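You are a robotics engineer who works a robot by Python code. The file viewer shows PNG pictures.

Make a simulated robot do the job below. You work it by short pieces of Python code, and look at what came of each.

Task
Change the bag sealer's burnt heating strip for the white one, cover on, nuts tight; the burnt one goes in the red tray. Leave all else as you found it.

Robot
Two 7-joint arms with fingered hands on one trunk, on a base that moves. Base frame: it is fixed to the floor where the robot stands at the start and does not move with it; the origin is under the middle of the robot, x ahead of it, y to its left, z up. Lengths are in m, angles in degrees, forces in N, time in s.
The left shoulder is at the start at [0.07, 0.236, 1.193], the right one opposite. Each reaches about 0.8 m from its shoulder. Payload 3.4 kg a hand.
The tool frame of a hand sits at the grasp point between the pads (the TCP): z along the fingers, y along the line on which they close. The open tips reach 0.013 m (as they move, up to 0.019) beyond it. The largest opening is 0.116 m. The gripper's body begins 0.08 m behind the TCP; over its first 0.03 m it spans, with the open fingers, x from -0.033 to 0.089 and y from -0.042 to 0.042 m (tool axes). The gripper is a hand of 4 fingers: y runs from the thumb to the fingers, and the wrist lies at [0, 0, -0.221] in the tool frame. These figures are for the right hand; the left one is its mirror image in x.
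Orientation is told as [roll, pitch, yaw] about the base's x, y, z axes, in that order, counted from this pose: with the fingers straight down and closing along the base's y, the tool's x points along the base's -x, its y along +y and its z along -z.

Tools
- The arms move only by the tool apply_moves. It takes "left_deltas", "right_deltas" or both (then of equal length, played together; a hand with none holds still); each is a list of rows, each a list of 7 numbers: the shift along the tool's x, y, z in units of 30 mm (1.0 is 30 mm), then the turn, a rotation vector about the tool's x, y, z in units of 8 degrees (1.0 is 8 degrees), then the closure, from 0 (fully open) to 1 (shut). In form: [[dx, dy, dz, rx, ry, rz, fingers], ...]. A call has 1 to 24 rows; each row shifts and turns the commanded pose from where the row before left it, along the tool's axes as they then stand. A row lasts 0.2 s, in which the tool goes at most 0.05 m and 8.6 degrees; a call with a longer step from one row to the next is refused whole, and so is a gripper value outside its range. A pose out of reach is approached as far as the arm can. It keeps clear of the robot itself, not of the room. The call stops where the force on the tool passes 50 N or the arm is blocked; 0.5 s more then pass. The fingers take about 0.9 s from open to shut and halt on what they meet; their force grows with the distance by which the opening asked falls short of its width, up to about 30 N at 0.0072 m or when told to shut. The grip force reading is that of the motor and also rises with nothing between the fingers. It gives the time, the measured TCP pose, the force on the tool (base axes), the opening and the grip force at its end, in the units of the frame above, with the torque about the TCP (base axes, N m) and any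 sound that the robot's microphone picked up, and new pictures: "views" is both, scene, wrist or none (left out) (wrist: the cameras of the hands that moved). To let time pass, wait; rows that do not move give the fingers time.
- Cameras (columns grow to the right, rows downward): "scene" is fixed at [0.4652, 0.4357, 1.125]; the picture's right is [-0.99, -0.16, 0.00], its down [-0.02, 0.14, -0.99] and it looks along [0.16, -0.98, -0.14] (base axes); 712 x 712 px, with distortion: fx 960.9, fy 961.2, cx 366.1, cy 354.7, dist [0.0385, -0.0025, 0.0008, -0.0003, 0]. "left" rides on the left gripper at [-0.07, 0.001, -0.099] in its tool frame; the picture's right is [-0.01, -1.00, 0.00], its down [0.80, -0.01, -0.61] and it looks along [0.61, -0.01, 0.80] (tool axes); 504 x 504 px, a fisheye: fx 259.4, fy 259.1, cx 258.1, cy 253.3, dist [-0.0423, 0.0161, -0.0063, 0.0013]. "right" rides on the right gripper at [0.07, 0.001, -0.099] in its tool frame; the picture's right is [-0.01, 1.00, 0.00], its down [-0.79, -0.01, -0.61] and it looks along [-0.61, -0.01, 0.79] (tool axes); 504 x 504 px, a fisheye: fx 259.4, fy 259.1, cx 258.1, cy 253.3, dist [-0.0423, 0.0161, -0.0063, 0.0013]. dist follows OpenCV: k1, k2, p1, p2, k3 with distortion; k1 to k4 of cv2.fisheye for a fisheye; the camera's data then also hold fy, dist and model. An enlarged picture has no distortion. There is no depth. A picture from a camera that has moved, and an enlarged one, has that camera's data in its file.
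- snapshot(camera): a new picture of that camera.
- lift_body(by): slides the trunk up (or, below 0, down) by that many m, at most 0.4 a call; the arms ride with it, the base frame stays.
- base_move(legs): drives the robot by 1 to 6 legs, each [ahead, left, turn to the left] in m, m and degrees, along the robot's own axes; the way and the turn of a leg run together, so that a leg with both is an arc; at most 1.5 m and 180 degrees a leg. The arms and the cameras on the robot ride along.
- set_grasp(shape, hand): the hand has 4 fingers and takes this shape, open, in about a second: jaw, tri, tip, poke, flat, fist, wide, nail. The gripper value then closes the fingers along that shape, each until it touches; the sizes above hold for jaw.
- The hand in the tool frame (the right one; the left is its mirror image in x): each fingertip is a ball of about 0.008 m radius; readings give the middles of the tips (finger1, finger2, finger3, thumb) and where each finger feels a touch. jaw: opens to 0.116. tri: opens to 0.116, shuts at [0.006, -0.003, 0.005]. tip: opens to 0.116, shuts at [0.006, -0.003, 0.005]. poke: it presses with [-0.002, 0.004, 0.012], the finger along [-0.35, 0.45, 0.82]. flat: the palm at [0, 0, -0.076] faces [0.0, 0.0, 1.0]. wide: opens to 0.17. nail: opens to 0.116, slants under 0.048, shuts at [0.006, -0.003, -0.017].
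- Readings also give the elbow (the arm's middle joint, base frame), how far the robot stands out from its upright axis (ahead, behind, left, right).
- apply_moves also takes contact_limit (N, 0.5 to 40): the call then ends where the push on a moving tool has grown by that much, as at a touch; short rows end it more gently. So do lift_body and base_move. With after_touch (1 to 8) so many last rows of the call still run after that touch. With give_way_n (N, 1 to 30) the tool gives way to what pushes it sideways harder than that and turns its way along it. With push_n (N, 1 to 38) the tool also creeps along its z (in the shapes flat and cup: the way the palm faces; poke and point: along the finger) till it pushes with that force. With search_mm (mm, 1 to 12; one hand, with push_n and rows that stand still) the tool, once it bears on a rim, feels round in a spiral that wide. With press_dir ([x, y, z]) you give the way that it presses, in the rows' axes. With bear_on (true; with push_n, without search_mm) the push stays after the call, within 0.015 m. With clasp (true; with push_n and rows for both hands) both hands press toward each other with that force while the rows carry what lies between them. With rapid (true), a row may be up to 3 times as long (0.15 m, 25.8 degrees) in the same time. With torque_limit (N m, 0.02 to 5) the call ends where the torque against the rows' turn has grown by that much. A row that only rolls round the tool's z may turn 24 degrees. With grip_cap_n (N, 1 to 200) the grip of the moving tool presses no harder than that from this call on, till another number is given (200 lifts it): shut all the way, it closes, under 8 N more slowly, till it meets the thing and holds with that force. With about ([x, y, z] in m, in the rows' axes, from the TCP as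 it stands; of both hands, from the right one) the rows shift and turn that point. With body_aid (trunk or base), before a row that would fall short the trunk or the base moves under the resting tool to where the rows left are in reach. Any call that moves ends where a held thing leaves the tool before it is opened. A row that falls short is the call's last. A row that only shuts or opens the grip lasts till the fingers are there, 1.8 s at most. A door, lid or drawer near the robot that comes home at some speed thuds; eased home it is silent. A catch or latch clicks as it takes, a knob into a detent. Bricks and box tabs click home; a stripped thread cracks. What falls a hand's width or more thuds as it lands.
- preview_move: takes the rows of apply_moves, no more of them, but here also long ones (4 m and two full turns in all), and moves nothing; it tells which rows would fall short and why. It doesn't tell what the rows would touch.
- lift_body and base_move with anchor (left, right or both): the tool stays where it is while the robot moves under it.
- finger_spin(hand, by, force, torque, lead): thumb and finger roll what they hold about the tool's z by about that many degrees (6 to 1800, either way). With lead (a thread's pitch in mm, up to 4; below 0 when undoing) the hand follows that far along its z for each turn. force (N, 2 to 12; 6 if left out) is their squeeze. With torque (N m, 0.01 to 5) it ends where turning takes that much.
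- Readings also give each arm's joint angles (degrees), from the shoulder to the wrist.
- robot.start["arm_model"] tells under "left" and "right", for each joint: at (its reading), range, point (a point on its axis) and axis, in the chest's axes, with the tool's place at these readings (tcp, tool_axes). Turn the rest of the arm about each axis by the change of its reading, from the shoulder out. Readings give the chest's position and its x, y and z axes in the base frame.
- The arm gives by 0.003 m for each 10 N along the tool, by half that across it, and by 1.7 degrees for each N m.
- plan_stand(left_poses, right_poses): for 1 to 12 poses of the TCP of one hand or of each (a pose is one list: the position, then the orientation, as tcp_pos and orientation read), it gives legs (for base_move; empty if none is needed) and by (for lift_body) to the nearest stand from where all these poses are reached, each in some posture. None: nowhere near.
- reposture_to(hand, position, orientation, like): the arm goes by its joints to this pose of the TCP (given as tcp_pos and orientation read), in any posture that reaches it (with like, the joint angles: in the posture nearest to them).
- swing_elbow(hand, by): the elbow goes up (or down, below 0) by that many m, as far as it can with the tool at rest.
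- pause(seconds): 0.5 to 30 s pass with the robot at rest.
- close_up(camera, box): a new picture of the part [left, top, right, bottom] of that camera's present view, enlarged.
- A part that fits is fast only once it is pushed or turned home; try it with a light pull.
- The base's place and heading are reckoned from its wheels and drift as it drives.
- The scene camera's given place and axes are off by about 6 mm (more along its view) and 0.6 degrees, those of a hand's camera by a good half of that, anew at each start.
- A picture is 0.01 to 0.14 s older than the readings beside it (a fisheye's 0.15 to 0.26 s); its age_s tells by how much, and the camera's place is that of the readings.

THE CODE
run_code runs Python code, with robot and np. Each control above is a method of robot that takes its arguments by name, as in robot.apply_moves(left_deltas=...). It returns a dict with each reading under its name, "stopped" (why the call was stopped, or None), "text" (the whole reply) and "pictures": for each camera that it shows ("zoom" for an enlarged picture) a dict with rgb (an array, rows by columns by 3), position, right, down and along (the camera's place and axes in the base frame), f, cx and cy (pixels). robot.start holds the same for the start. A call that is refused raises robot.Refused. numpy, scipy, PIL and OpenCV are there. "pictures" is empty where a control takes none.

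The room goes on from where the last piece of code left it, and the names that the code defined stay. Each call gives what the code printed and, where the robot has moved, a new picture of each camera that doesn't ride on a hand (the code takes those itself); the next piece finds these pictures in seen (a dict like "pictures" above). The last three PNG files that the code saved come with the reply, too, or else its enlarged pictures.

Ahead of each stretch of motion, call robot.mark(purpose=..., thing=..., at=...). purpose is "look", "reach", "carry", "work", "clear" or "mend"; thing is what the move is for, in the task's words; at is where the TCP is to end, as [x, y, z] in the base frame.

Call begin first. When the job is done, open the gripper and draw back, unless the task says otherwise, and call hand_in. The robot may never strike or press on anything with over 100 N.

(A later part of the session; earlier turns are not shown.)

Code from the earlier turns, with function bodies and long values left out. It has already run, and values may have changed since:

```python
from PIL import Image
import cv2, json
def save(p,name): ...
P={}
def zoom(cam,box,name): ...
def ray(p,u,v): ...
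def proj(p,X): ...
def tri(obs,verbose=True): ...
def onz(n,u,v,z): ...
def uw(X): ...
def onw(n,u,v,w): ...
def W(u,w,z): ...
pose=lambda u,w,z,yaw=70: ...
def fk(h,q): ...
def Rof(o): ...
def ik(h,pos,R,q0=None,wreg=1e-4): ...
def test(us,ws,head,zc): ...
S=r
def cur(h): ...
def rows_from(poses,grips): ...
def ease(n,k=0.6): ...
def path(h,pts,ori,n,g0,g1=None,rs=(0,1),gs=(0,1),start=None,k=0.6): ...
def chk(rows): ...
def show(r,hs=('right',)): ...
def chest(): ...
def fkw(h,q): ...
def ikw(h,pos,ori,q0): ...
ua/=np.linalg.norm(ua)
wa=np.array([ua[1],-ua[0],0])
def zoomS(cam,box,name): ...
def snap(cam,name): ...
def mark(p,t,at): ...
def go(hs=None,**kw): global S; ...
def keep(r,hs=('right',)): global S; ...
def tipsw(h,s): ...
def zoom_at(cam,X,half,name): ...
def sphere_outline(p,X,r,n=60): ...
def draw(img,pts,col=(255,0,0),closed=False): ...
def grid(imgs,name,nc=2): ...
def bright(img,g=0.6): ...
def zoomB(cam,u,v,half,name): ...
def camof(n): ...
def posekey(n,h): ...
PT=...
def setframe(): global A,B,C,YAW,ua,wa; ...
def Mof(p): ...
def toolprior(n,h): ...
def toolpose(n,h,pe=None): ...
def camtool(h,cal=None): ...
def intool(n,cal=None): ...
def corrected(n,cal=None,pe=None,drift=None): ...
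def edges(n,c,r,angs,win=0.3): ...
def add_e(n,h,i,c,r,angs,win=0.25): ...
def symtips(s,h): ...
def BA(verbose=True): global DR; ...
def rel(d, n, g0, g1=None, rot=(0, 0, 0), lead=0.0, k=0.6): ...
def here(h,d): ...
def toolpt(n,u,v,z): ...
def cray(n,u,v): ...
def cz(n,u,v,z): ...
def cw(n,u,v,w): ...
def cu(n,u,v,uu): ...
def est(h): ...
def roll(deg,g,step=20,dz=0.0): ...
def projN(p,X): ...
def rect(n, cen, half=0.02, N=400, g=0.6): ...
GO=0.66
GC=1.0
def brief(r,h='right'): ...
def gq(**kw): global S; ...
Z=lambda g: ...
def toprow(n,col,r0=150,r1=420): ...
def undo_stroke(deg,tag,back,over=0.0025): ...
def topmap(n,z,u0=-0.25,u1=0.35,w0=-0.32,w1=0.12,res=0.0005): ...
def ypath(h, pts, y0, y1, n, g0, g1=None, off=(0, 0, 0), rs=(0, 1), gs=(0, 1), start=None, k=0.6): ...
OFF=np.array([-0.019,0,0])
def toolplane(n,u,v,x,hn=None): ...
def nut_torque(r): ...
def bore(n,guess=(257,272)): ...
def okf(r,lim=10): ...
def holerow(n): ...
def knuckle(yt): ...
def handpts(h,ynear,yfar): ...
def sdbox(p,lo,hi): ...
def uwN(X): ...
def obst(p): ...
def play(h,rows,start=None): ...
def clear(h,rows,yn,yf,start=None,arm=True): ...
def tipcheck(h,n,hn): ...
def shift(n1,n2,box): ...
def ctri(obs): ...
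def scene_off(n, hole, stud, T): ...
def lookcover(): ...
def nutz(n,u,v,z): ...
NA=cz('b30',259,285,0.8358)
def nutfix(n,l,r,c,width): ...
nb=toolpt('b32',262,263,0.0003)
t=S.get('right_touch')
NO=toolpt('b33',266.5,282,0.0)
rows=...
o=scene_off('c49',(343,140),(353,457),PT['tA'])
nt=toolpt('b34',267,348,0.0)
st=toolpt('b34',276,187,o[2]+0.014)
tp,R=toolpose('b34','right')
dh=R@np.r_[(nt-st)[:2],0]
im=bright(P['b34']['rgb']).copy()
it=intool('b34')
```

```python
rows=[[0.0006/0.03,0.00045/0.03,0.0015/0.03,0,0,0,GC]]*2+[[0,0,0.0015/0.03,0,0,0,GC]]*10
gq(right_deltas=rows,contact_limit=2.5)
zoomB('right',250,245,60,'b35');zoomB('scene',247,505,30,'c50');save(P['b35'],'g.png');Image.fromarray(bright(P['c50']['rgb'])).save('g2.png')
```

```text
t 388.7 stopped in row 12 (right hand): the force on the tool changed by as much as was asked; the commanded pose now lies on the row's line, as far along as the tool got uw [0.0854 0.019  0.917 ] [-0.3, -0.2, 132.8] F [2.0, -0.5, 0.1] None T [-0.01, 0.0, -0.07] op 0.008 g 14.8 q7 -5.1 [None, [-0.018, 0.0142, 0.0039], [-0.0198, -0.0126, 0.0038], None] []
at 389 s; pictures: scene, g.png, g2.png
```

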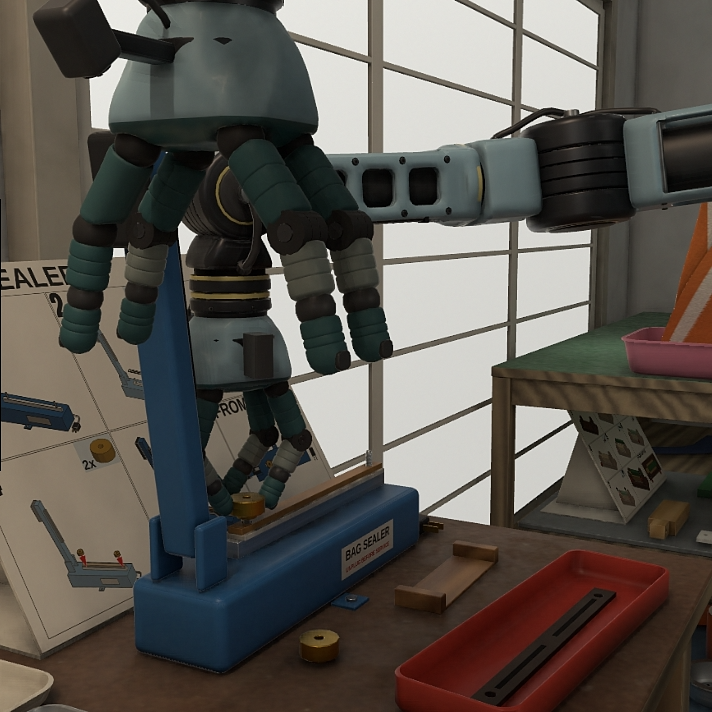

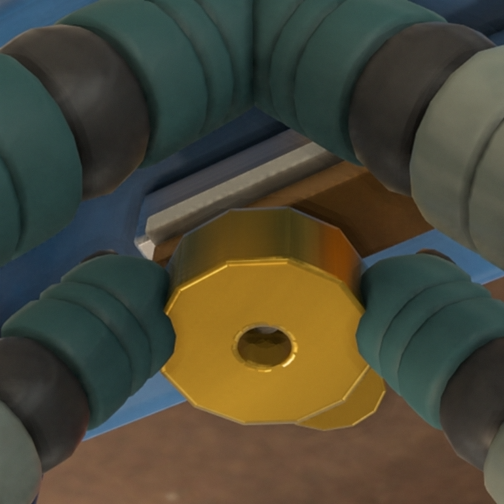

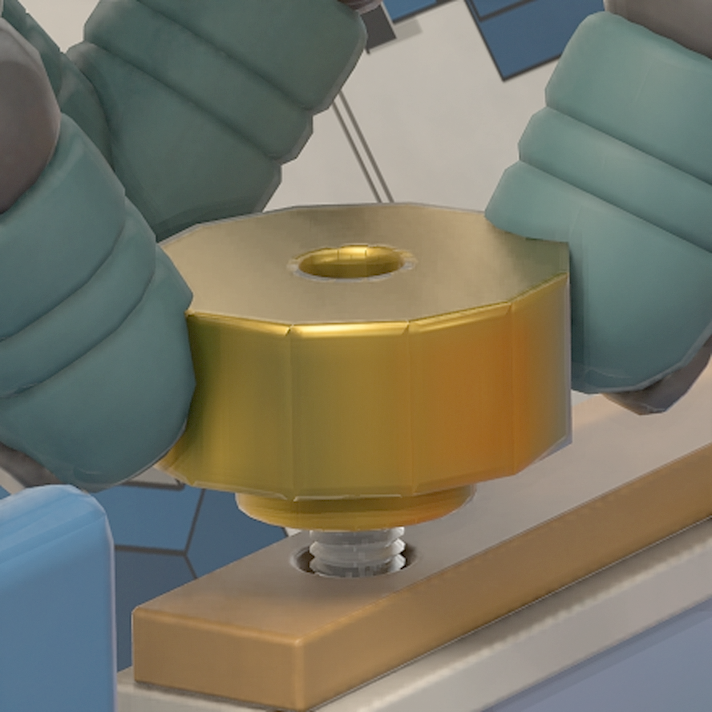

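```python
def borerow(n):
    # row of the back edge of the nut's top, over the bore
    im=cv2.GaussianBlur(P[n]['rgb'],(0,0),1.5).astype(float)[:,335:370].mean(1)
    d=im[:,0]-im[:,2];g=np.gradient(d)
    return d,g
AB=[-0.0200,0.0005,0.0]
mark('work','near nut',W(0.0952,0,0.912)-Rof([0,0,7])@OFF)
doneA=0;ims=[cv2.resize(P['c50']['rgb'],(504,504))]
r=gq(right_deltas=roll(126,GC,14,dz=0.0013),about=AB,rapid=True);doneA+=126
for i in range(2):
    r=gq(right_deltas=Z(GO)+roll(-126,GO,18,dz=-0.0005)+Z(GO),about=AB,rapid=True)
    zoomB('right',250,260,60,'k6');c=bore('k6');print('   bore',c);zoomB('scene',247,505,30,f'm{i}');ims+=[cv2.resize(P[f'm{i}']['rgb'],(504,504))]
    if i==1 or not okf(r,4) or c is None or abs(c[0]-258)>20 or abs(c[1]-275)>22: break
    r=gq(right_deltas=Z(GC)+roll(126,GC,18,dz=0.0009),about=AB,rapid=True);doneA+=126
ims.append(P['k6']['rgb']);grid(ims,'g.png',len(ims))
```

```text
t 391.6 None uw [ 0.086  -0.0186  0.9151] [0.2, -0.2, 7.0] F [-1.7, 2.5, 1.4] None T [0.01, -0.01, 0.07] op 0.008 g 14.6 q7 128.8 [None, [-0.0173, 0.0141, 0.0043], [-0.0196, -0.0117, 0.0041], None] []
t 394.7 None uw [0.087  0.0183 0.9161] [-0.1, -0.3, 132.7] F [0.4, 0.3, -1.1] None T [0.01, 0.0, -0.02] op 0.0392 g 0.1 q7 -5.4 None []
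   bore [264. 279.]
t 398.8 None uw [ 0.0854 -0.0176  0.9151] [0.3, -0.2, 7.0] F [-1.0, 1.8, 0.8] None T [0.0, -0.04, 0.06] op 0.0051 g 15.0 q7 128.8 [None, [-0.0194, 0.0126, 0.0042], [-0.0181, -0.0131, 0.0038], None] []
t 401.9 None uw [0.0857 0.0192 0.9164] [0.0, -0.2, 133.0] F [-0.9, 0.4, 0.1] None T [0.0, -0.01, -0.01] op 0.0404 g 0.0 q7 -5.3 None []
   bore [262.  274.5]
at 402 s; pictures: scene
```

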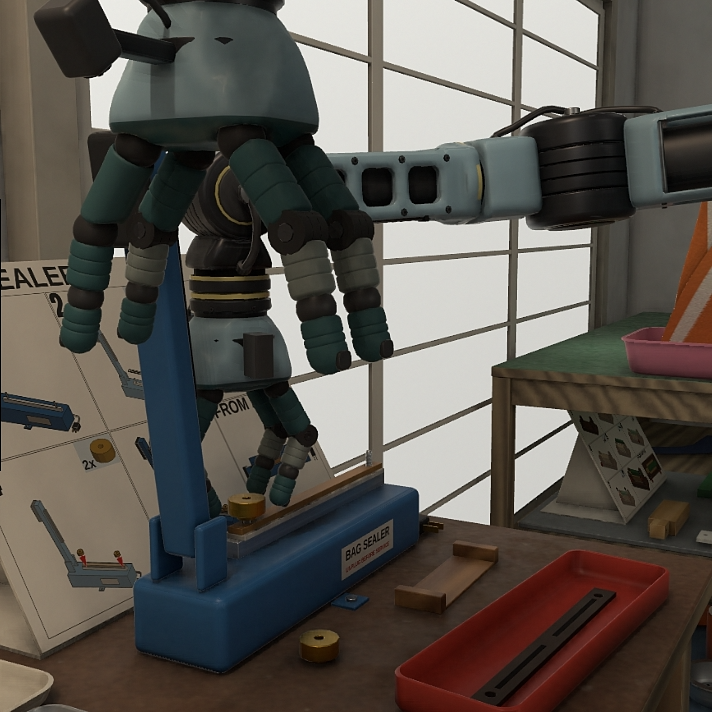

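```python
def rowshift(n0,n1,box=(290,232,415,290)):
    a=cv2.GaussianBlur(P[n0]['rgb'],(0,0),2).astype(np.float32);b=cv2.GaussianBlur(P[n1]['rgb'],(0,0),2).astype(np.float32)
    x0,y0,x1,y1=box;m=cv2.matchTemplate(b[y0-30:y1+90,x0-15:x1+15],a[y0:y1,x0:x1],cv2.TM_CCOEFF_NORMED);_,v,_,l=cv2.minMaxLoc(m);return l[0]-15,l[1]-30,round(v,2)
print(rowshift('c50','m0'),rowshift('c50','m1'))
grid([bright(P[k]['rgb']) for k in ('m0','m1')],'g5.png',2)
```

```text
(1, 4, 0.74) (-1, 9, 0.68)
at 402 s; pictures: g5.png
```

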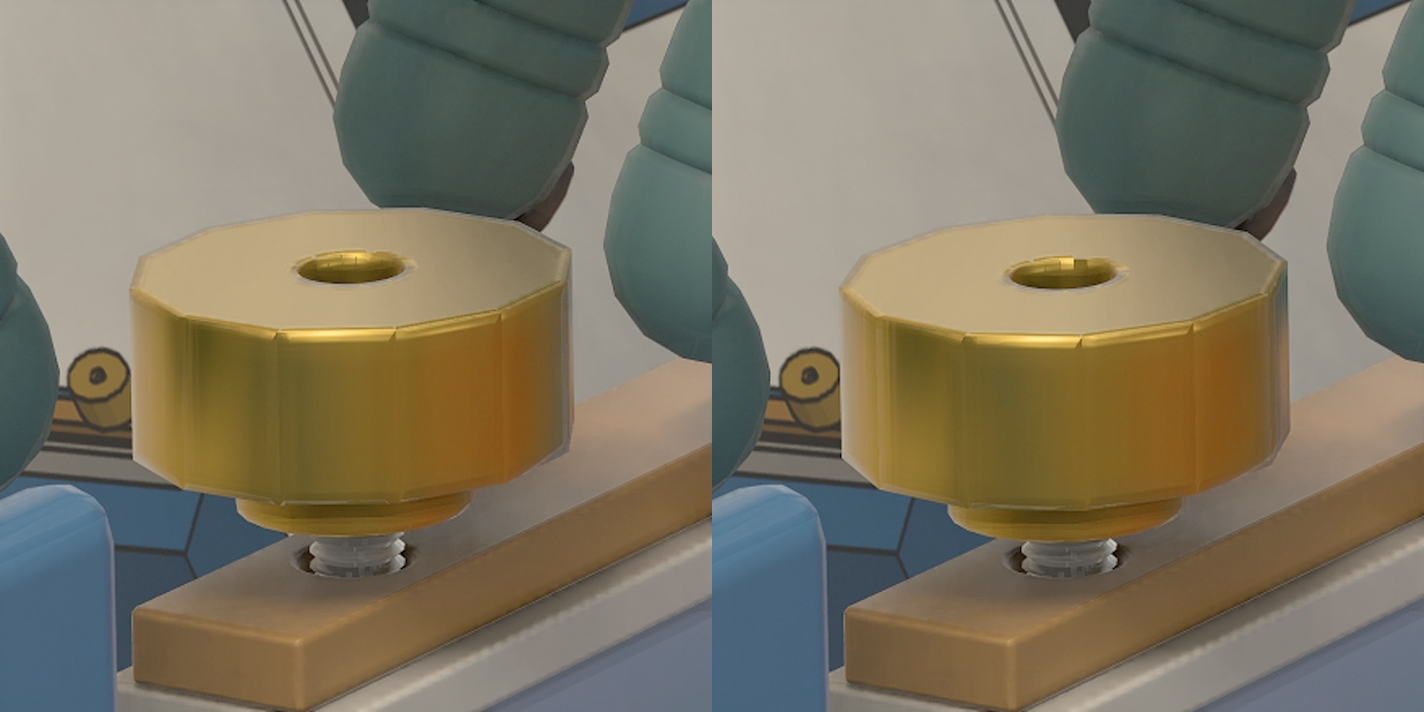

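```python
ims=[]
for i in range(2,10):
    r=gq(right_deltas=Z(GC)+roll(126,GC,18,dz=0.0007),about=AB,rapid=True);doneA+=126
    tq=nut_torque(r);print('   Tz',round(tq,3))
    if not okf(r) or tq>0.1: print('check');break
    znut=0.9158-doneA/360*0.001
    e1=(277-c[1])/5.5*0.001;e2=S['right_tcp_pos'][2]+0.0004-(znut+0.0008);dz=float(np.clip(-0.00035+0.3*e1+0.3*e2,-0.001,0.001))
    r=gq(right_deltas=Z(GO)+roll(-126,GO,18,dz=dz)+Z(GO),about=AB,rapid=True)
    zoomB('right',250,260,60,'k6');c=bore('k6');zoomB('scene',247,505,30,f'm{i}');print('   bore',c,'shift',rowshift('m1',f'm{i}',(290,243,415,300)))
    if not okf(r,4) or c is None or abs(c[0]-258)>20 or abs(c[1]-275)>22: print('check');break
print(doneA);Image.fromarray(bright(P[f'm{i}']['rgb'])).save('g5.png');save(P['k6'],'g6.png')
```

```text
t 409.0 None uw [ 0.0851 -0.0199  0.9168] [0.0, 0.3, 7.1] F [-4.7, 1.6, 1.4] None T [-0.01, 0.03, 0.09] op 0.0066 g 14.6 q7 128.6 [None, [-0.0202, 0.0128, 0.004], [-0.0207, -0.0136, 0.0041], None] []
   Tz 0.044
t 412.5 None uw [0.0863 0.019  0.9151] [-0.3, -0.3, 132.9] F [0.7, -0.1, -0.2] None T [0.01, 0.03, 0.03] op 0.0394 g 0.1 q7 -5.8 None []
   bore [272. 282.] shift (1, 5, 0.97)
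t 416.6 None uw [ 0.0829 -0.0197  0.9158] [0.1, 0.2, 6.9] F [-7.5, -1.3, 0.0] None T [0.01, 0.04, 0.02] op 0.0044 g 14.7 q7 129.0 [None, [-0.0212, 0.0148, 0.0036], [-0.0202, -0.0114, 0.0044], None] []
   Tz 0.024
t 420.4 None uw [0.0852 0.0194 0.9162] [0.0, 0.0, 132.8] F [0.4, 0.6, 0.3] None T [0.01, -0.01, 0.0] op 0.0406 g 0.0 q7 -5.3 None []
   bore [263.5 285. ] shift (2, 11, 0.98)
t 427.5 None uw [ 0.0851 -0.0168  0.9145] [0.1, -0.1, 6.9] F [-2.7, 2.2, 0.2] None T [0.01, -0.01, 0.1] op 0.0051 g 14.8 q7 129.2 [None, [-0.0176, 0.0131, 0.0043], [-0.0194, -0.0119, 0.0042], None] []
   Tz 0.049
t 430.5 None uw [0.0844 0.0193 0.9145] [-0.2, -0.1, 132.8] F [-1.8, -0.5, 0.1] None T [0.04, 0.02, 0.0] op 0.0391 g 0.0 q7 -5.1 None []
   bore [257. 282.] shift (2, 16, 0.98)
t 437.6 None uw [ 0.0859 -0.0186  0.9142] [0.0, 0.0, 7.2] F [-2.5, 3.0, 0.4] None T [0.06, -0.05, 0.14] op 0.0056 g 15.2 q7 128.5 [None, [-0.0192, 0.0131, 0.0053], [-0.0183, -0.013, 0.004], None] []
   Tz 0.073
t 441.0 None uw [0.0841 0.0193 0.916 ] [-0.2, -0.2, 133.1] F [0.3, -0.4, -0.2] None T [0.02, 0.01, 0.03] op 0.0396 g 0.0 q7 -5.6 None []
   bore [258.  282.5] shift (1, 22, 0.98)
t 448.1 None uw [ 0.0838 -0.0191  0.9141] [0.2, 0.3, 7.1] F [-8.1, 2.2, -1.0] None T [0.02, 0.06, 0.07] op 0.0059 g 15.3 q7 128.8 [None, [-0.0202, 0.0131, 0.0049], [-0.0212, -0.0135, 0.0042], None] []
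   Tz 0.002
t 452.4 None uw [0.0853 0.0176 0.915 ] [-0.1, -0.4, 132.9] F [0.3, 1.1, 0.6] None T [-0.02, 0.01, 0.01] op 0.0395 g 0.0 q7 -5.3 None []
   bore [257.5 272. ] shift (2, 27, 0.98)
t 459.5 None uw [ 0.0838 -0.0189  0.9144] [0.1, 0.2, 6.8] F [-1.3, 1.9, -1.4] None T [0.02, 0.03, 0.05] op 0.0081 g 14.7 q7 129.1 [None, [-0.0188, 0.0142, 0.0031], [-0.0205, -0.0117, 0.0042], None] []
   Tz 0.009
t 462.4 None uw [0.0847 0.0201 0.9143] [-0.1, -0.4, 132.7] F [0.8, -0.2, 0.8] None T [0.0, 0.0, 0.01] op 0.0391 g 0.0 q7 -5.5 None []
   bore [267.5 280.5] shift (2, 32, 0.98)
t 466.5 None uw [ 0.084  -0.0194  0.9147] [0.1, 0.4, 6.9] F [-3.7, 2.3, 0.5] None T [0.03, 0.04, 0.1] op 0.005 g 15.2 q7 128.9 [None, [-0.019, 0.0139, 0.0041], [-0.0192, -0.0118, 0.0044], None] []
   Tz 0.044
t 469.4 None uw [0.0857 0.0192 0.9144] [-0.3, -0.2, 132.7] F [-1.2, -0.3, 0.5] None T [-0.01, 0.01, 0.03] op 0.0395 g 0.1 q7 -5.3 None []
   bore [267.  281.5] shift (2, 37, 0.98)
t 473.3 None uw [ 0.0848 -0.0197  0.9134] [0.1, 0.3, 6.8] F [-7.3, -0.4, -0.7] None T [-0.02, 0.0, 0.04] op 0.0034 g 15.4 q7 129.1 [None, [-0.0198, 0.0139, 0.0044], [-0.0212, -0.0129, 0.005], None] []
   Tz 0.027
t 477.6 None uw [0.0834 0.0179 0.9127] [-0.1, -0.3, 132.9] F [0.3, 0.2, 0.3] None T [0.0, -0.01, 0.04] op 0.0382 g 0.1 q7 -5.5 None []
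   bore [259.  280.5] shift (2, 42, 0.98)
1260
at 478 s; pictures: scene, g5.png, g6.png
```

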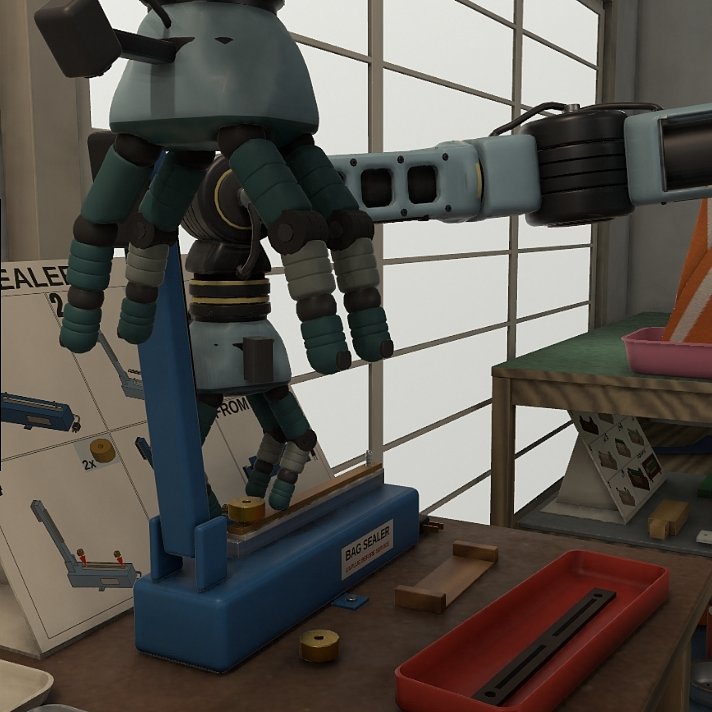

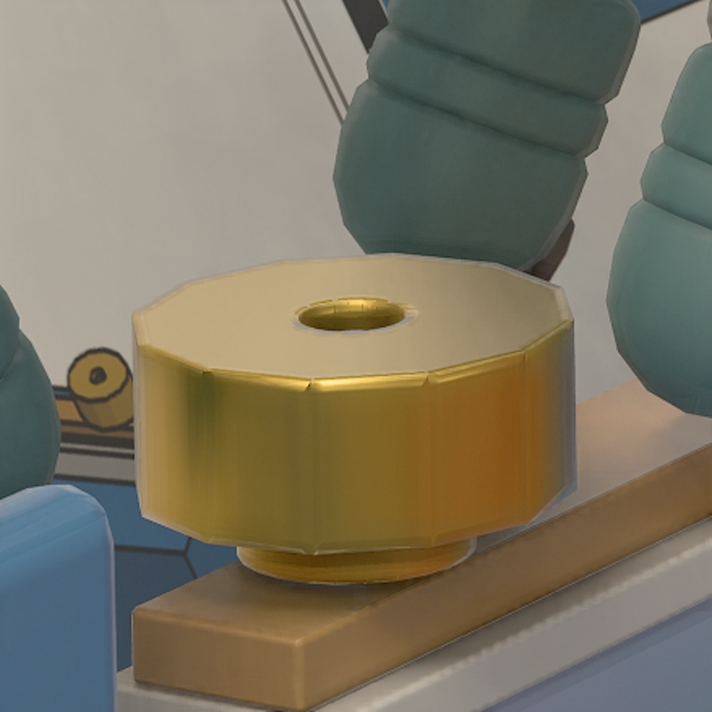

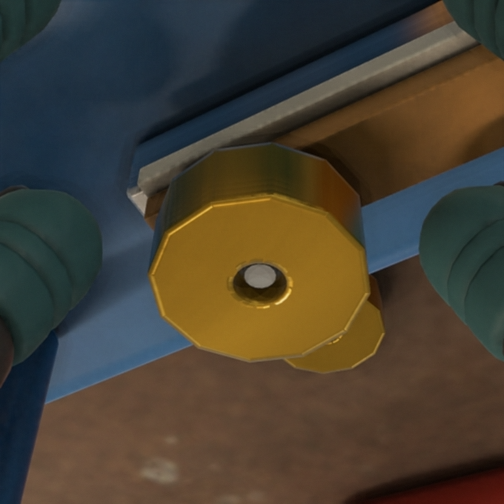

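```python
gq(right_deltas=Z(GC))
r=gq(right_deltas=roll(126,GC,8.4,dz=0.0004)+Z(GC)*2,about=AB,torque_limit=0.2);print('Tz',round(nut_torque(r),3))
zoomB('right',250,260,60,'k7');save(P['k7'],'g6.png')
```

```text
t 482.8 None uw [0.0834 0.0184 0.9124] [-0.2, -0.2, 132.9] F [1.2, -0.7, -1.5] [0.76, -1.01, -0.59] T [-0.02, -0.02, 0.0] op 0.0078 g 15.0 q7 -5.3 [None, [-0.02, 0.0139, 0.0038], [-0.0203, -0.0126, 0.0034], None] []
t 486.4 None uw [ 0.0847 -0.018   0.9126] [0.1, 0.2, 6.9] F [-3.9, 1.7, -0.9] [-3.68, 1.78, -1.23] T [0.03, 0.03, 0.03] op 0.0078 g 14.8 q7 129.2 [None, [-0.0182, 0.0139, 0.0044], [-0.0202, -0.0118, 0.0048], None] []
Tz -0.016
at 487 s; pictures: scene, g6.png
```

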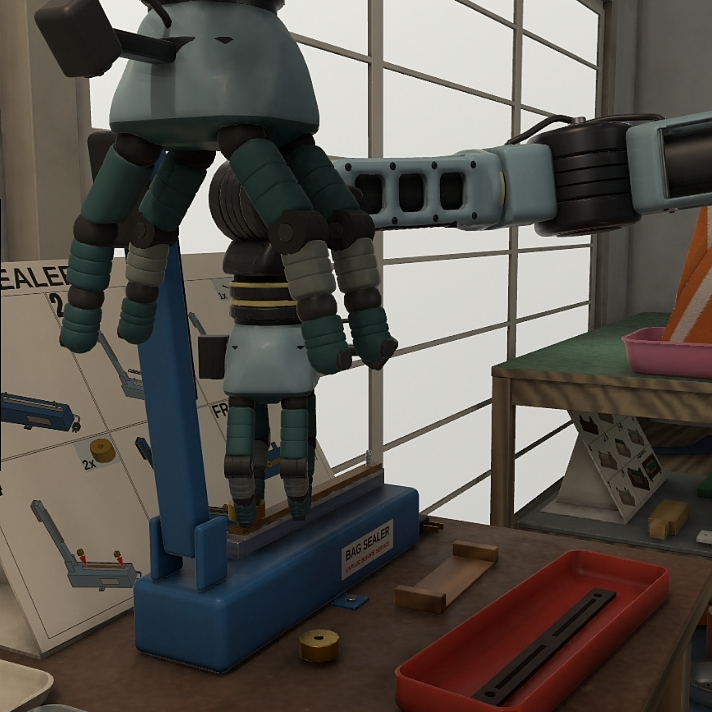

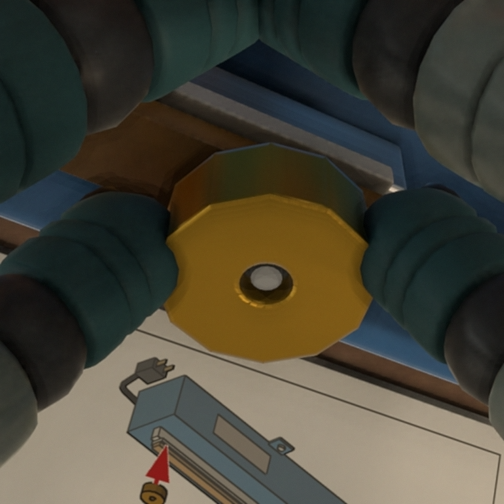

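```python
doneA+=126
r=gq(right_deltas=Z(GO)+roll(-126,GO,18)+Z(GO),about=AB,rapid=True)
zoomB('right',250,260,60,'k6');c=bore('k6');zoomB('scene',247,505,30,'m10');print('   bore',c,'shift',rowshift('m1','m10',(290,243,415,300)))
gq(right_deltas=Z(GC));zoomB('right',250,260,60,'k8')
r=gq(right_deltas=roll(110,GC,5,dz=0.0002)+Z(GC)*2,about=AB,torque_limit=0.15);print('Tz',round(nut_torque(r),3))
zoomB('right',250,260,60,'k7');grid([P['k8']['rgb'],P['k7']['rgb']],'g6.png');Image.fromarray(bright(P['m10']['rgb'])).save('g5.png')
```

```text
t 492.5 None uw [0.0855 0.0188 0.9128] [0.0, -0.3, 132.9] F [0.7, 0.5, -1.2] None T [0.03, -0.02, -0.02] op 0.0381 g 0.0 q7 -5.6 None []
   bore [266.5 278.5] shift (2, 46, 0.95)
t 494.6 None uw [0.0855 0.0188 0.9131] [0.0, -0.3, 132.6] F [0.6, 1.3, -0.2] [0.02, 0.22, -0.15] T [-0.01, -0.03, -0.02] op 0.0033 g 15.2 q7 -5.4 [None, [-0.0174, 0.0141, 0.0042], [-0.0196, -0.0121, 0.0054], None] []
t 499.6 None uw [ 0.0793 -0.0143  0.9127] [0.1, 0.1, 22.8] F [-1.1, 0.4, -1.4] [-1.11, 0.41, -0.78] T [-0.04, 0.03, 0.1] op 0.003 g 15.2 q7 112.4 [None, [-0.019, 0.0153, 0.0048], [-0.0187, -0.0109, 0.0049], None] []
Tz 0.083
at 500 s; pictures: scene, g6.png, g5.png
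```

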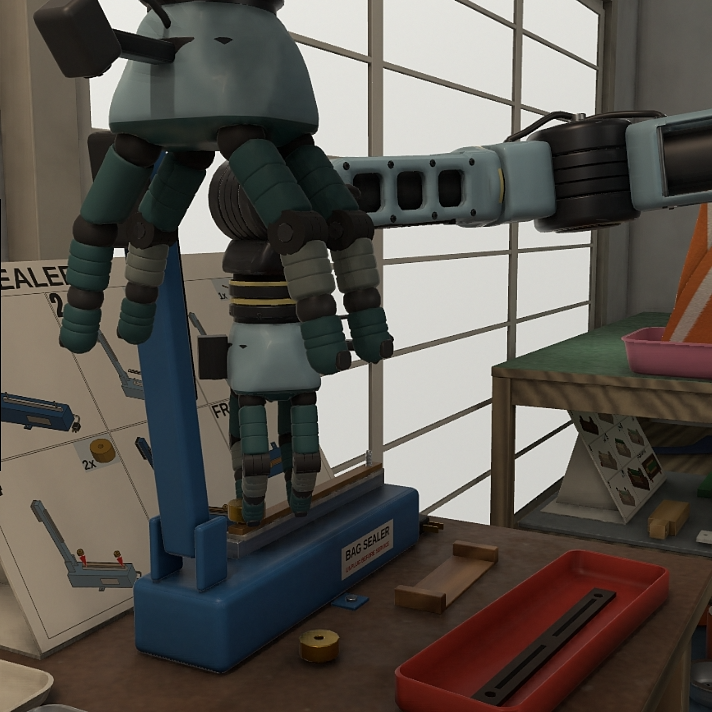

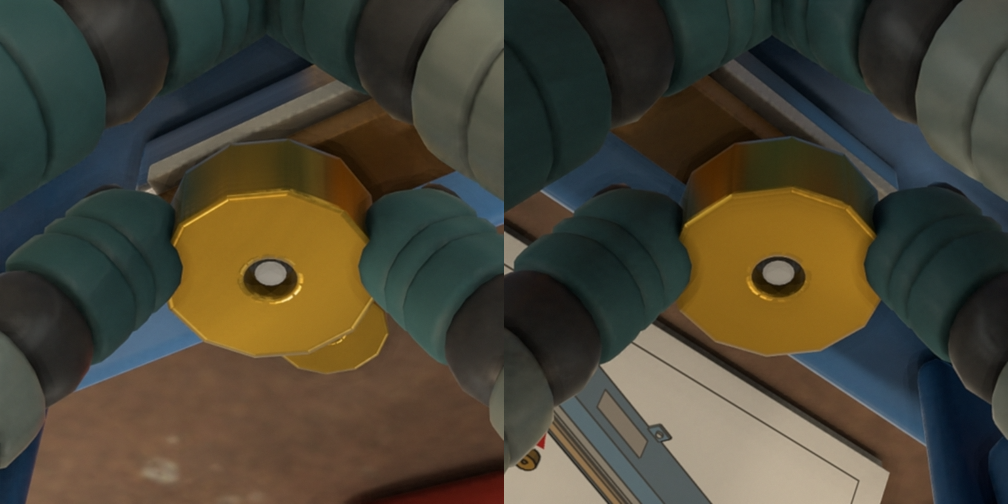

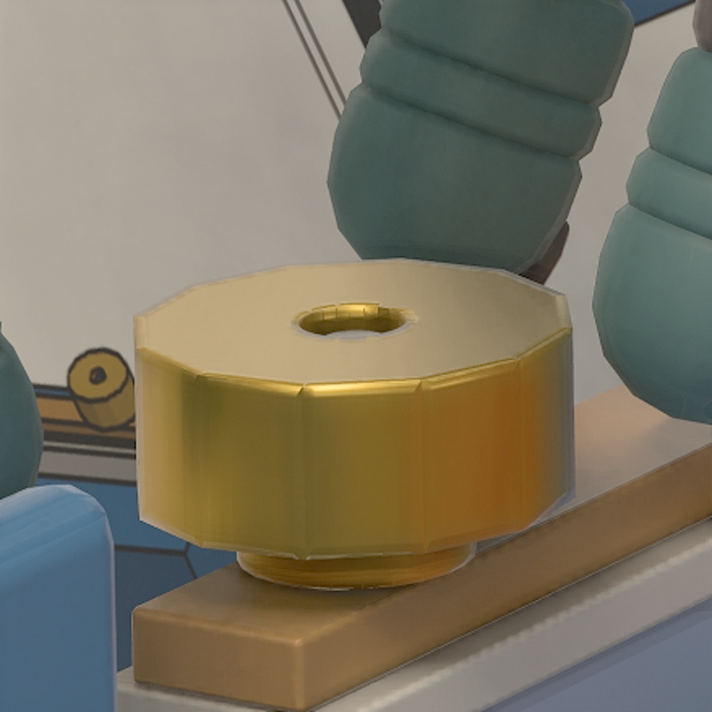

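```python
doneA+=110
def tq_mean(n=3):
    v=[nut_torque(S)]
    for _ in range(n-1):
        r=robot.pause(seconds=0.5);v.append(nut_torque(r))
    return np.round(v,3)
r=gq(right_deltas=roll(15,GC,3)+Z(GC)*2,about=AB,torque_limit=0.2);doneA+=15;print(tq_mean(3))
zoomB('right',250,260,60,'k9');grid([P['k7']['rgb'],P['k9']['rgb']],'g6.png')
```

```text
t 501.1 None uw [ 0.0834 -0.0176  0.9142] [0.0, 0.1, 7.9] F [-2.7, 1.0, -1.5] [-2.14, 1.36, -0.96] T [0.0, 0.04, 0.07] op 0.003 g 14.8 q7 128.3 [None, [-0.0195, 0.0148, 0.0046], [-0.019, -0.0112, 0.0048], None] []
[0.036 0.046 0.048]
at 502 s; pictures: scene, g6.png
```

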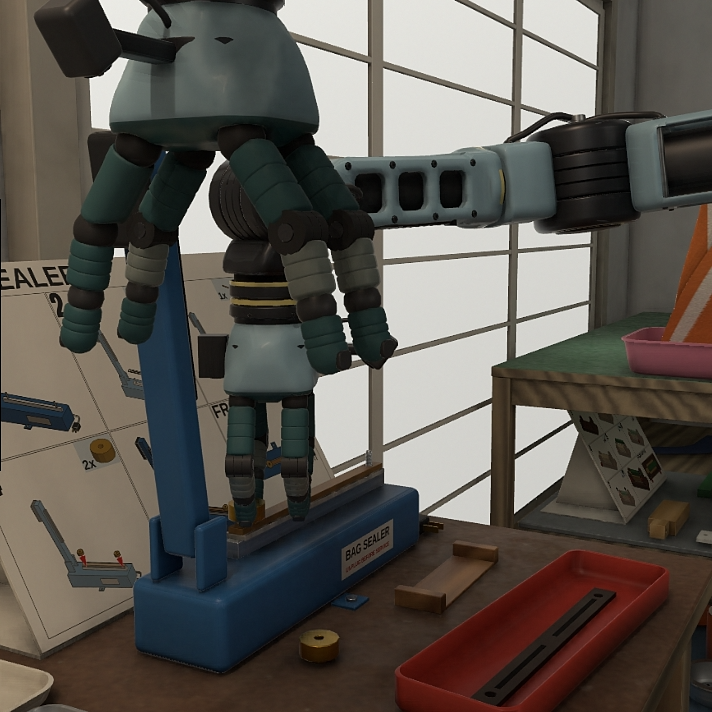

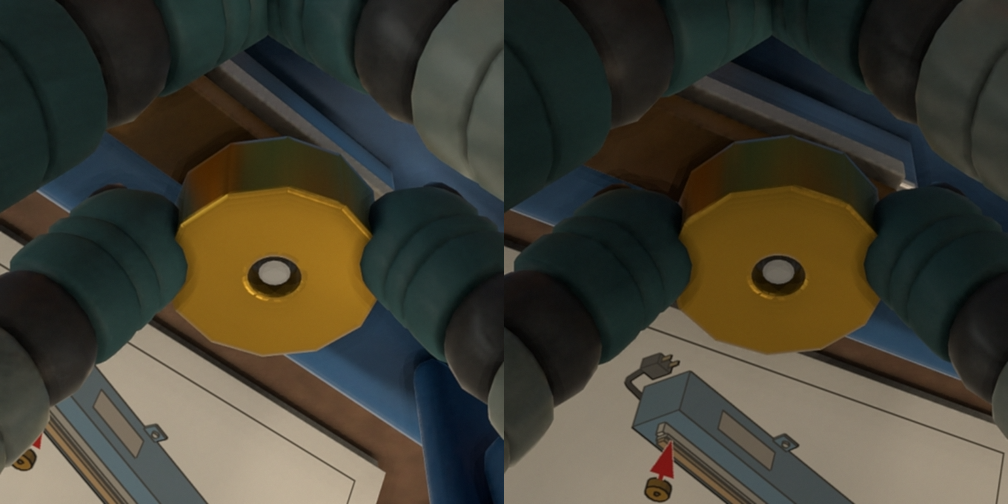

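```python
r=gq(right_deltas=Z(GO)+roll(-125,GO,18,dz=0.0003)+Z(GO),about=AB,rapid=True)
zoomB('right',250,260,60,'k6');c=bore('k6');zoomB('scene',247,505,30,'m11');print('   bore',c,'shift',rowshift('m1','m11',(290,243,415,300)))
gq(right_deltas=Z(GC));zoomB('right',250,260,60,'k8');print(nut_torque(S))
r=gq(right_deltas=roll(30,GC,3)+Z(GC)*2,about=AB,torque_limit=0.12);print(tq_mean(2))
zoomB('right',250,260,60,'k7');grid([P['k8']['rgb'],P['k7']['rgb']],'g6.png');Image.fromarray(bright(P['m11']['rgb'])).save('g5.png')
```

```text
t 505.0 None uw [0.0862 0.0183 0.9136] [-0.1, -0.1, 132.9] F [0.3, 0.2, -0.2] None T [0.01, 0.0, 0.02] op 0.04 g 0.0 q7 -5.3 None []
   bore [262.5 280. ] shift (1, 49, 0.77)
t 510.2 None uw [0.0859 0.0185 0.9132] [-0.1, 0.0, 132.8] F [0.8, -1.3, -0.9] [0.14, -0.73, -0.5] T [-0.02, 0.01, 0.05] op 0.0051 g 15.1 q7 -5.2 [None, [-0.0196, 0.0123, 0.0036], [-0.0195, -0.014, 0.0039], None] []
0.04181922876688741
t 512.7 None uw [0.0751 0.0126 0.9135] [0.2, 0.2, 103.1] F [-0.5, -3.7, -2.4] [0.04, -4.57, -2.36] T [-0.05, 0.03, 0.07] op 0.005 g 14.8 q7 26.5 [None, [-0.0201, 0.0128, 0.0036], [-0.0203, -0.0131, 0.0039], None] []
[0.048 0.029]
at 513 s; pictures: scene, g6.png, g5.png
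```

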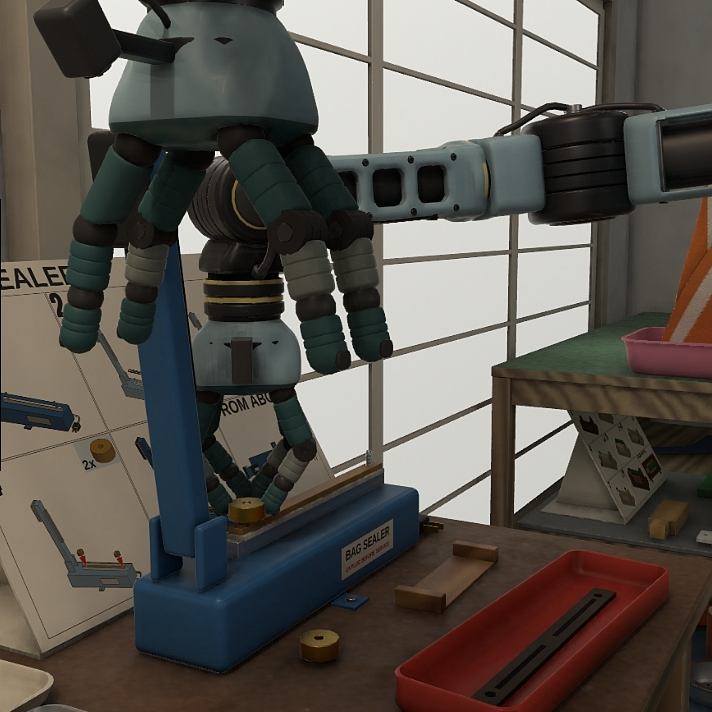

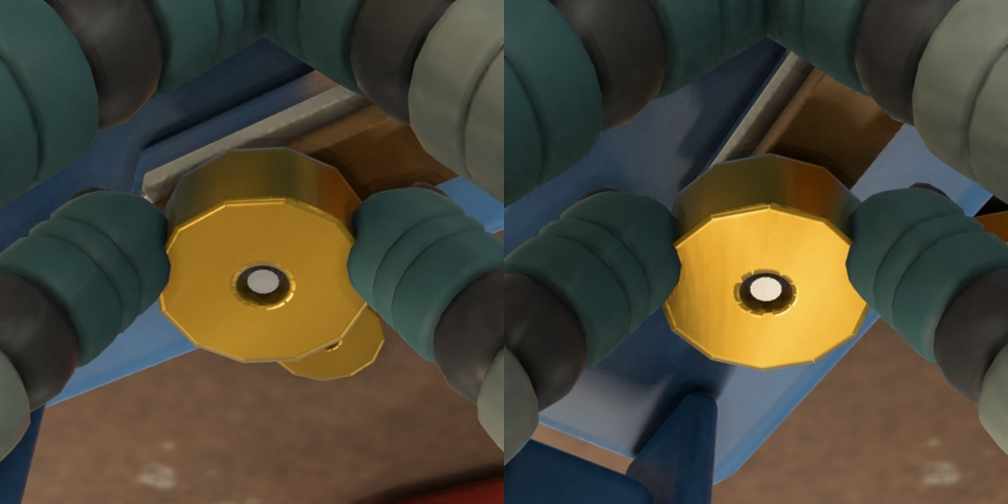

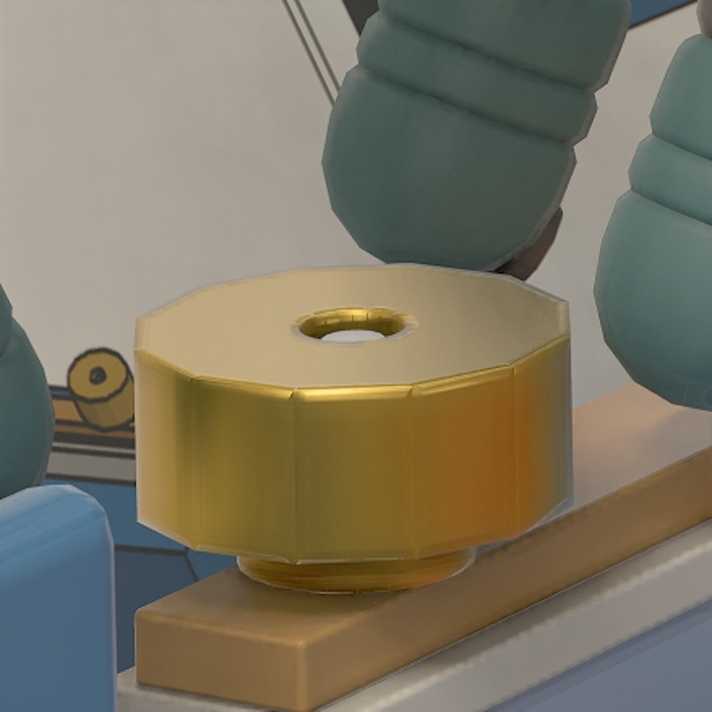

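```python
doneA+=30
zoomS('scene',[210,480,290,560],'m12');grid([bright(P['z7']['rgb']),bright(P['m12']['rgb'])],'g5.png')
```

```text
at 513 s; pictures: m12.png, g5.png
```

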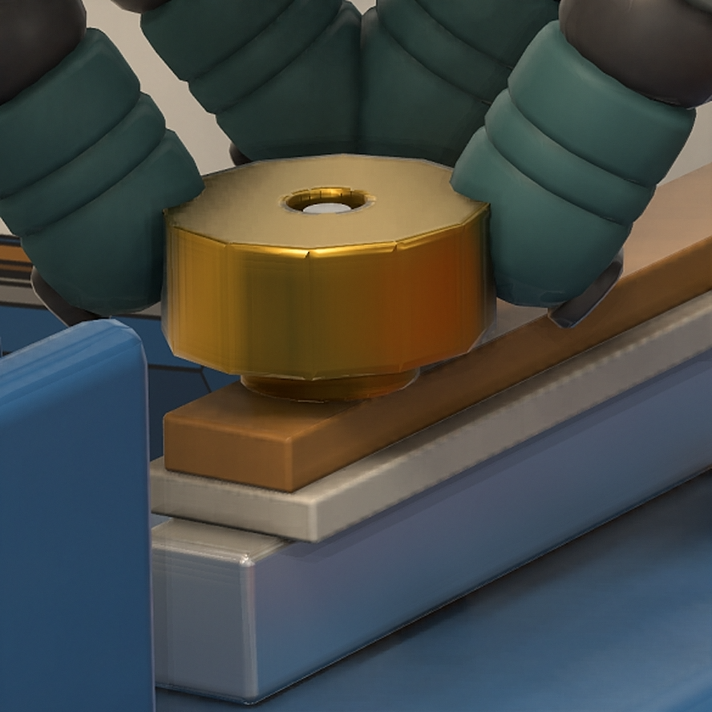

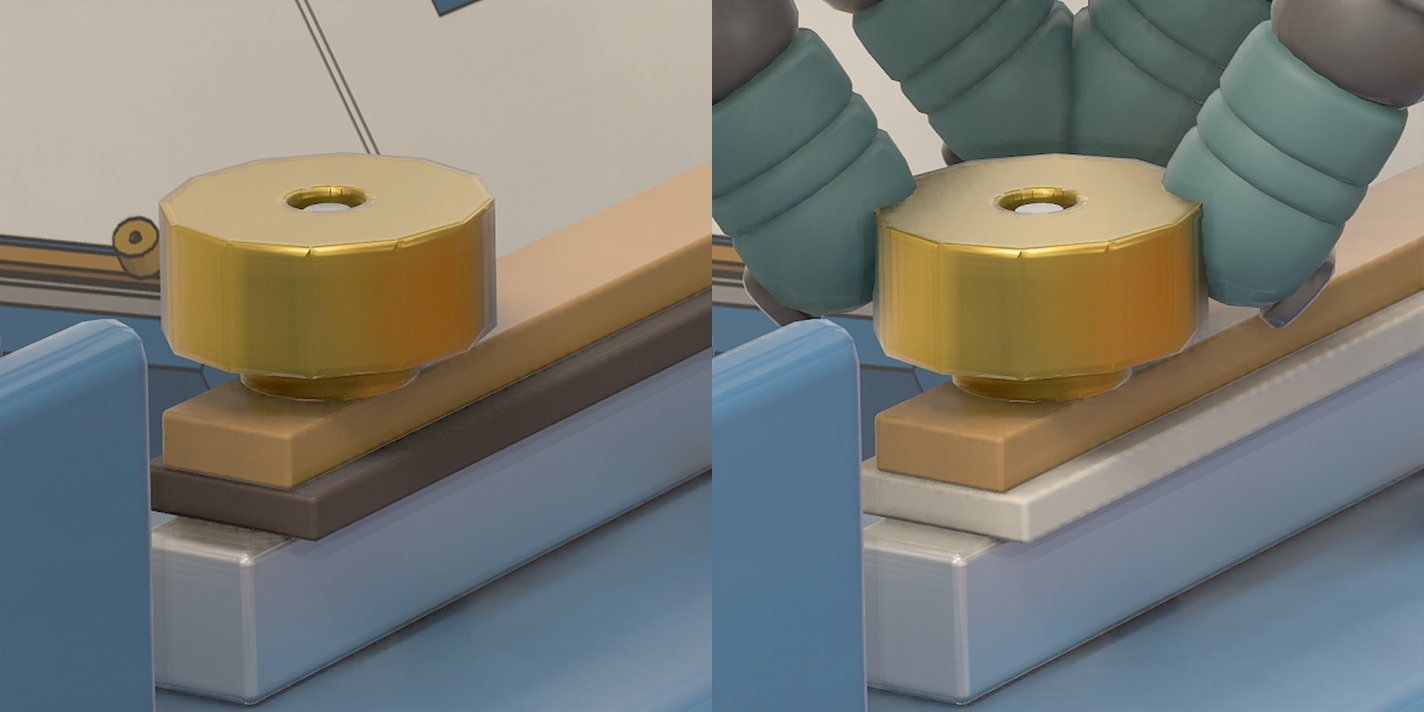

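```python
r=gq(right_deltas=roll(10,GC,2)+Z(GC)*2,about=AB,torque_limit=0.15);print(tq_mean(3));doneA+=10
zoomB('scene',250,520,40,'m13');zoomB('right',250,260,60,'k9');grid([bright(P['m12']['rgb']),bright(P['m13']['rgb'])],'g5.png');grid([P['k7']['rgb'],P['k9']['rgb']],'g6.png')
```

```text
t 515.2 None uw [0.0738 0.0087 0.9126] [0.0, 0.0, 93.3] F [-2.3, -6.8, -0.3] [-1.82, -5.6, -0.26] T [-0.03, 0.01, 0.14] op 0.005 g 14.5 q7 37.1 [None, [-0.0201, 0.0126, 0.0042], [-0.0206, -0.0126, 0.0038], None] []
[0.094 0.097 0.099]
at 516 s; pictures: scene, g5.png, g6.png
```

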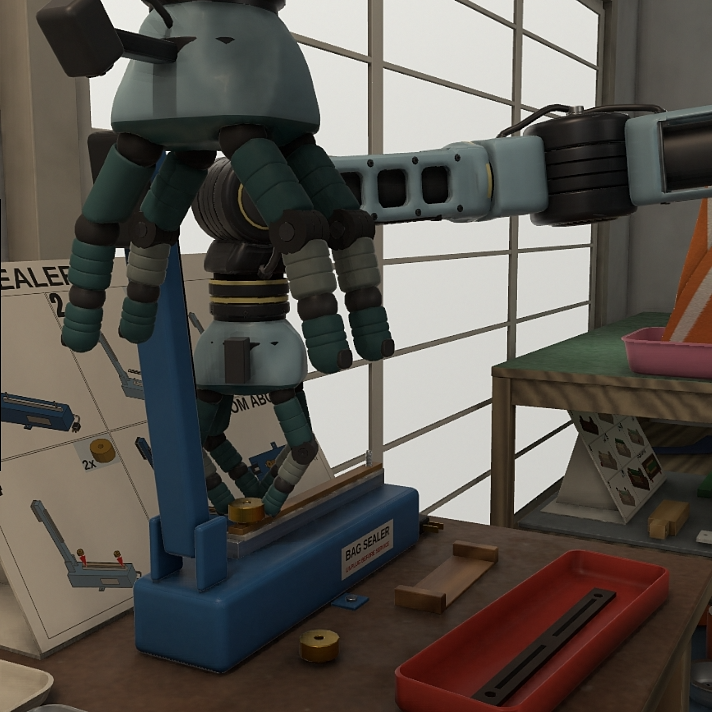

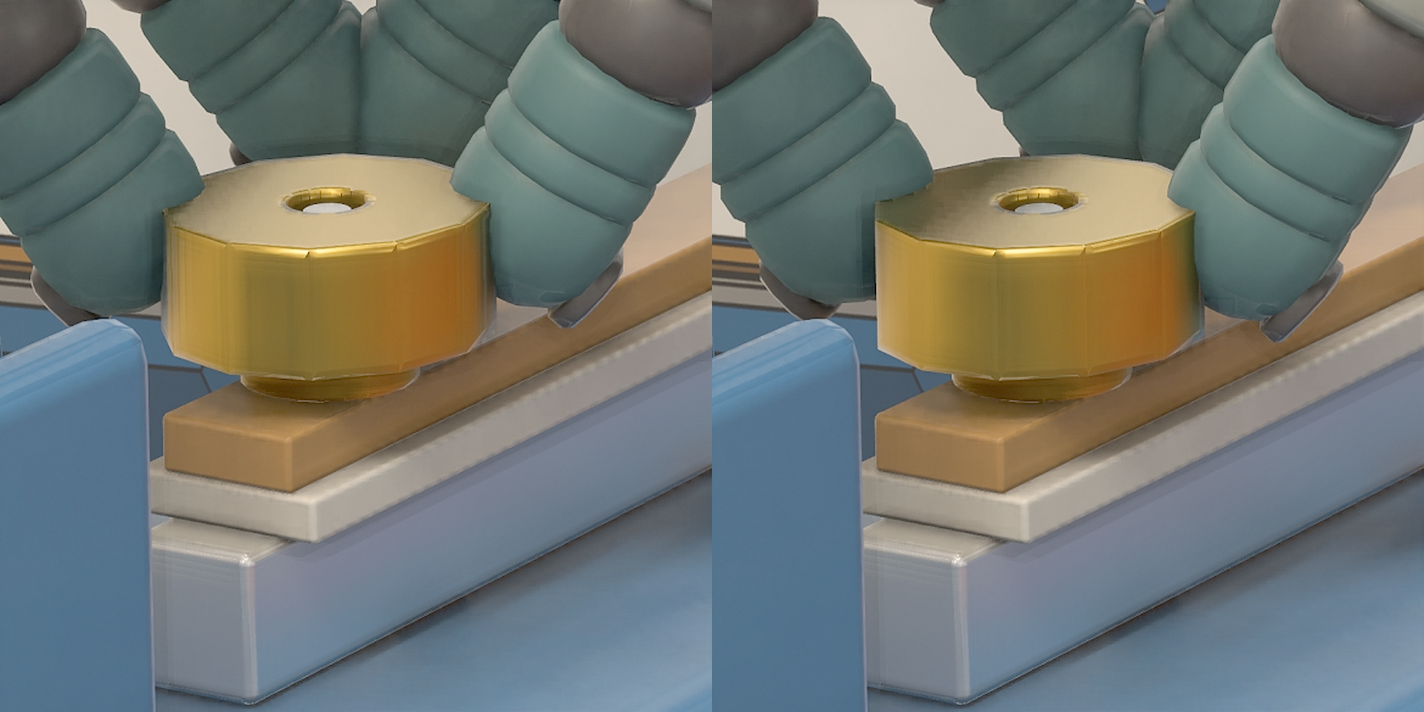

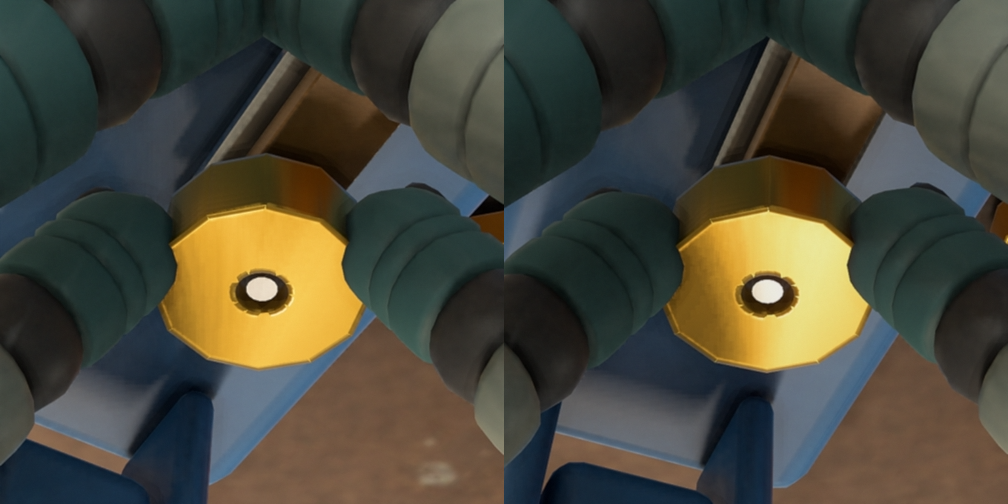

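```python
r=gq(right_deltas=roll(10,GC,2)+Z(GC)*2,about=AB,torque_limit=0.12);print(tq_mean(3));doneA+=10
print(r['text'][-400:])
zoomB('scene',250,520,40,'m14');grid([bright(P['m13']['rgb']),bright(P['m14']['rgb'])],'g5.png')
```

```text
t 517.6 None uw [0.0713 0.0047 0.914 ] [0.2, 0.1, 83.0] F [-2.9, -5.5, -0.3] [-2.75, -6.26, 0.15] T [-0.03, -0.03, 0.12] op 0.005 g 15.1 q7 48.1 [None, [-0.0206, 0.0132, 0.0039], [-0.0208, -0.0131, 0.004], None] []
[0.077 0.138 0.112]
1.6, 62.4, -94.7, 85.7, 48.1]
right_elbow: [0.4099, -0.4446, 1.1635]
right joints allow a turn about the tool's z of: [120.0, -220.0]
trunk travel left (down, up): [-0.699, 0.241]
robot x, y, heading: [0.1624, -0.1257, -19.9]
stands out: [0.569, 0.263, 0.563, 0.292]
chest position: [0.1652, -0.1271, 1.1916]
chest axes: [[0.9399, -0.3414, -0.0027], [0.3414, 0.9399, -0.0001], [0.0025, -0.0008, 1.0]]
at 519 s; pictures: scene, g5.png
```

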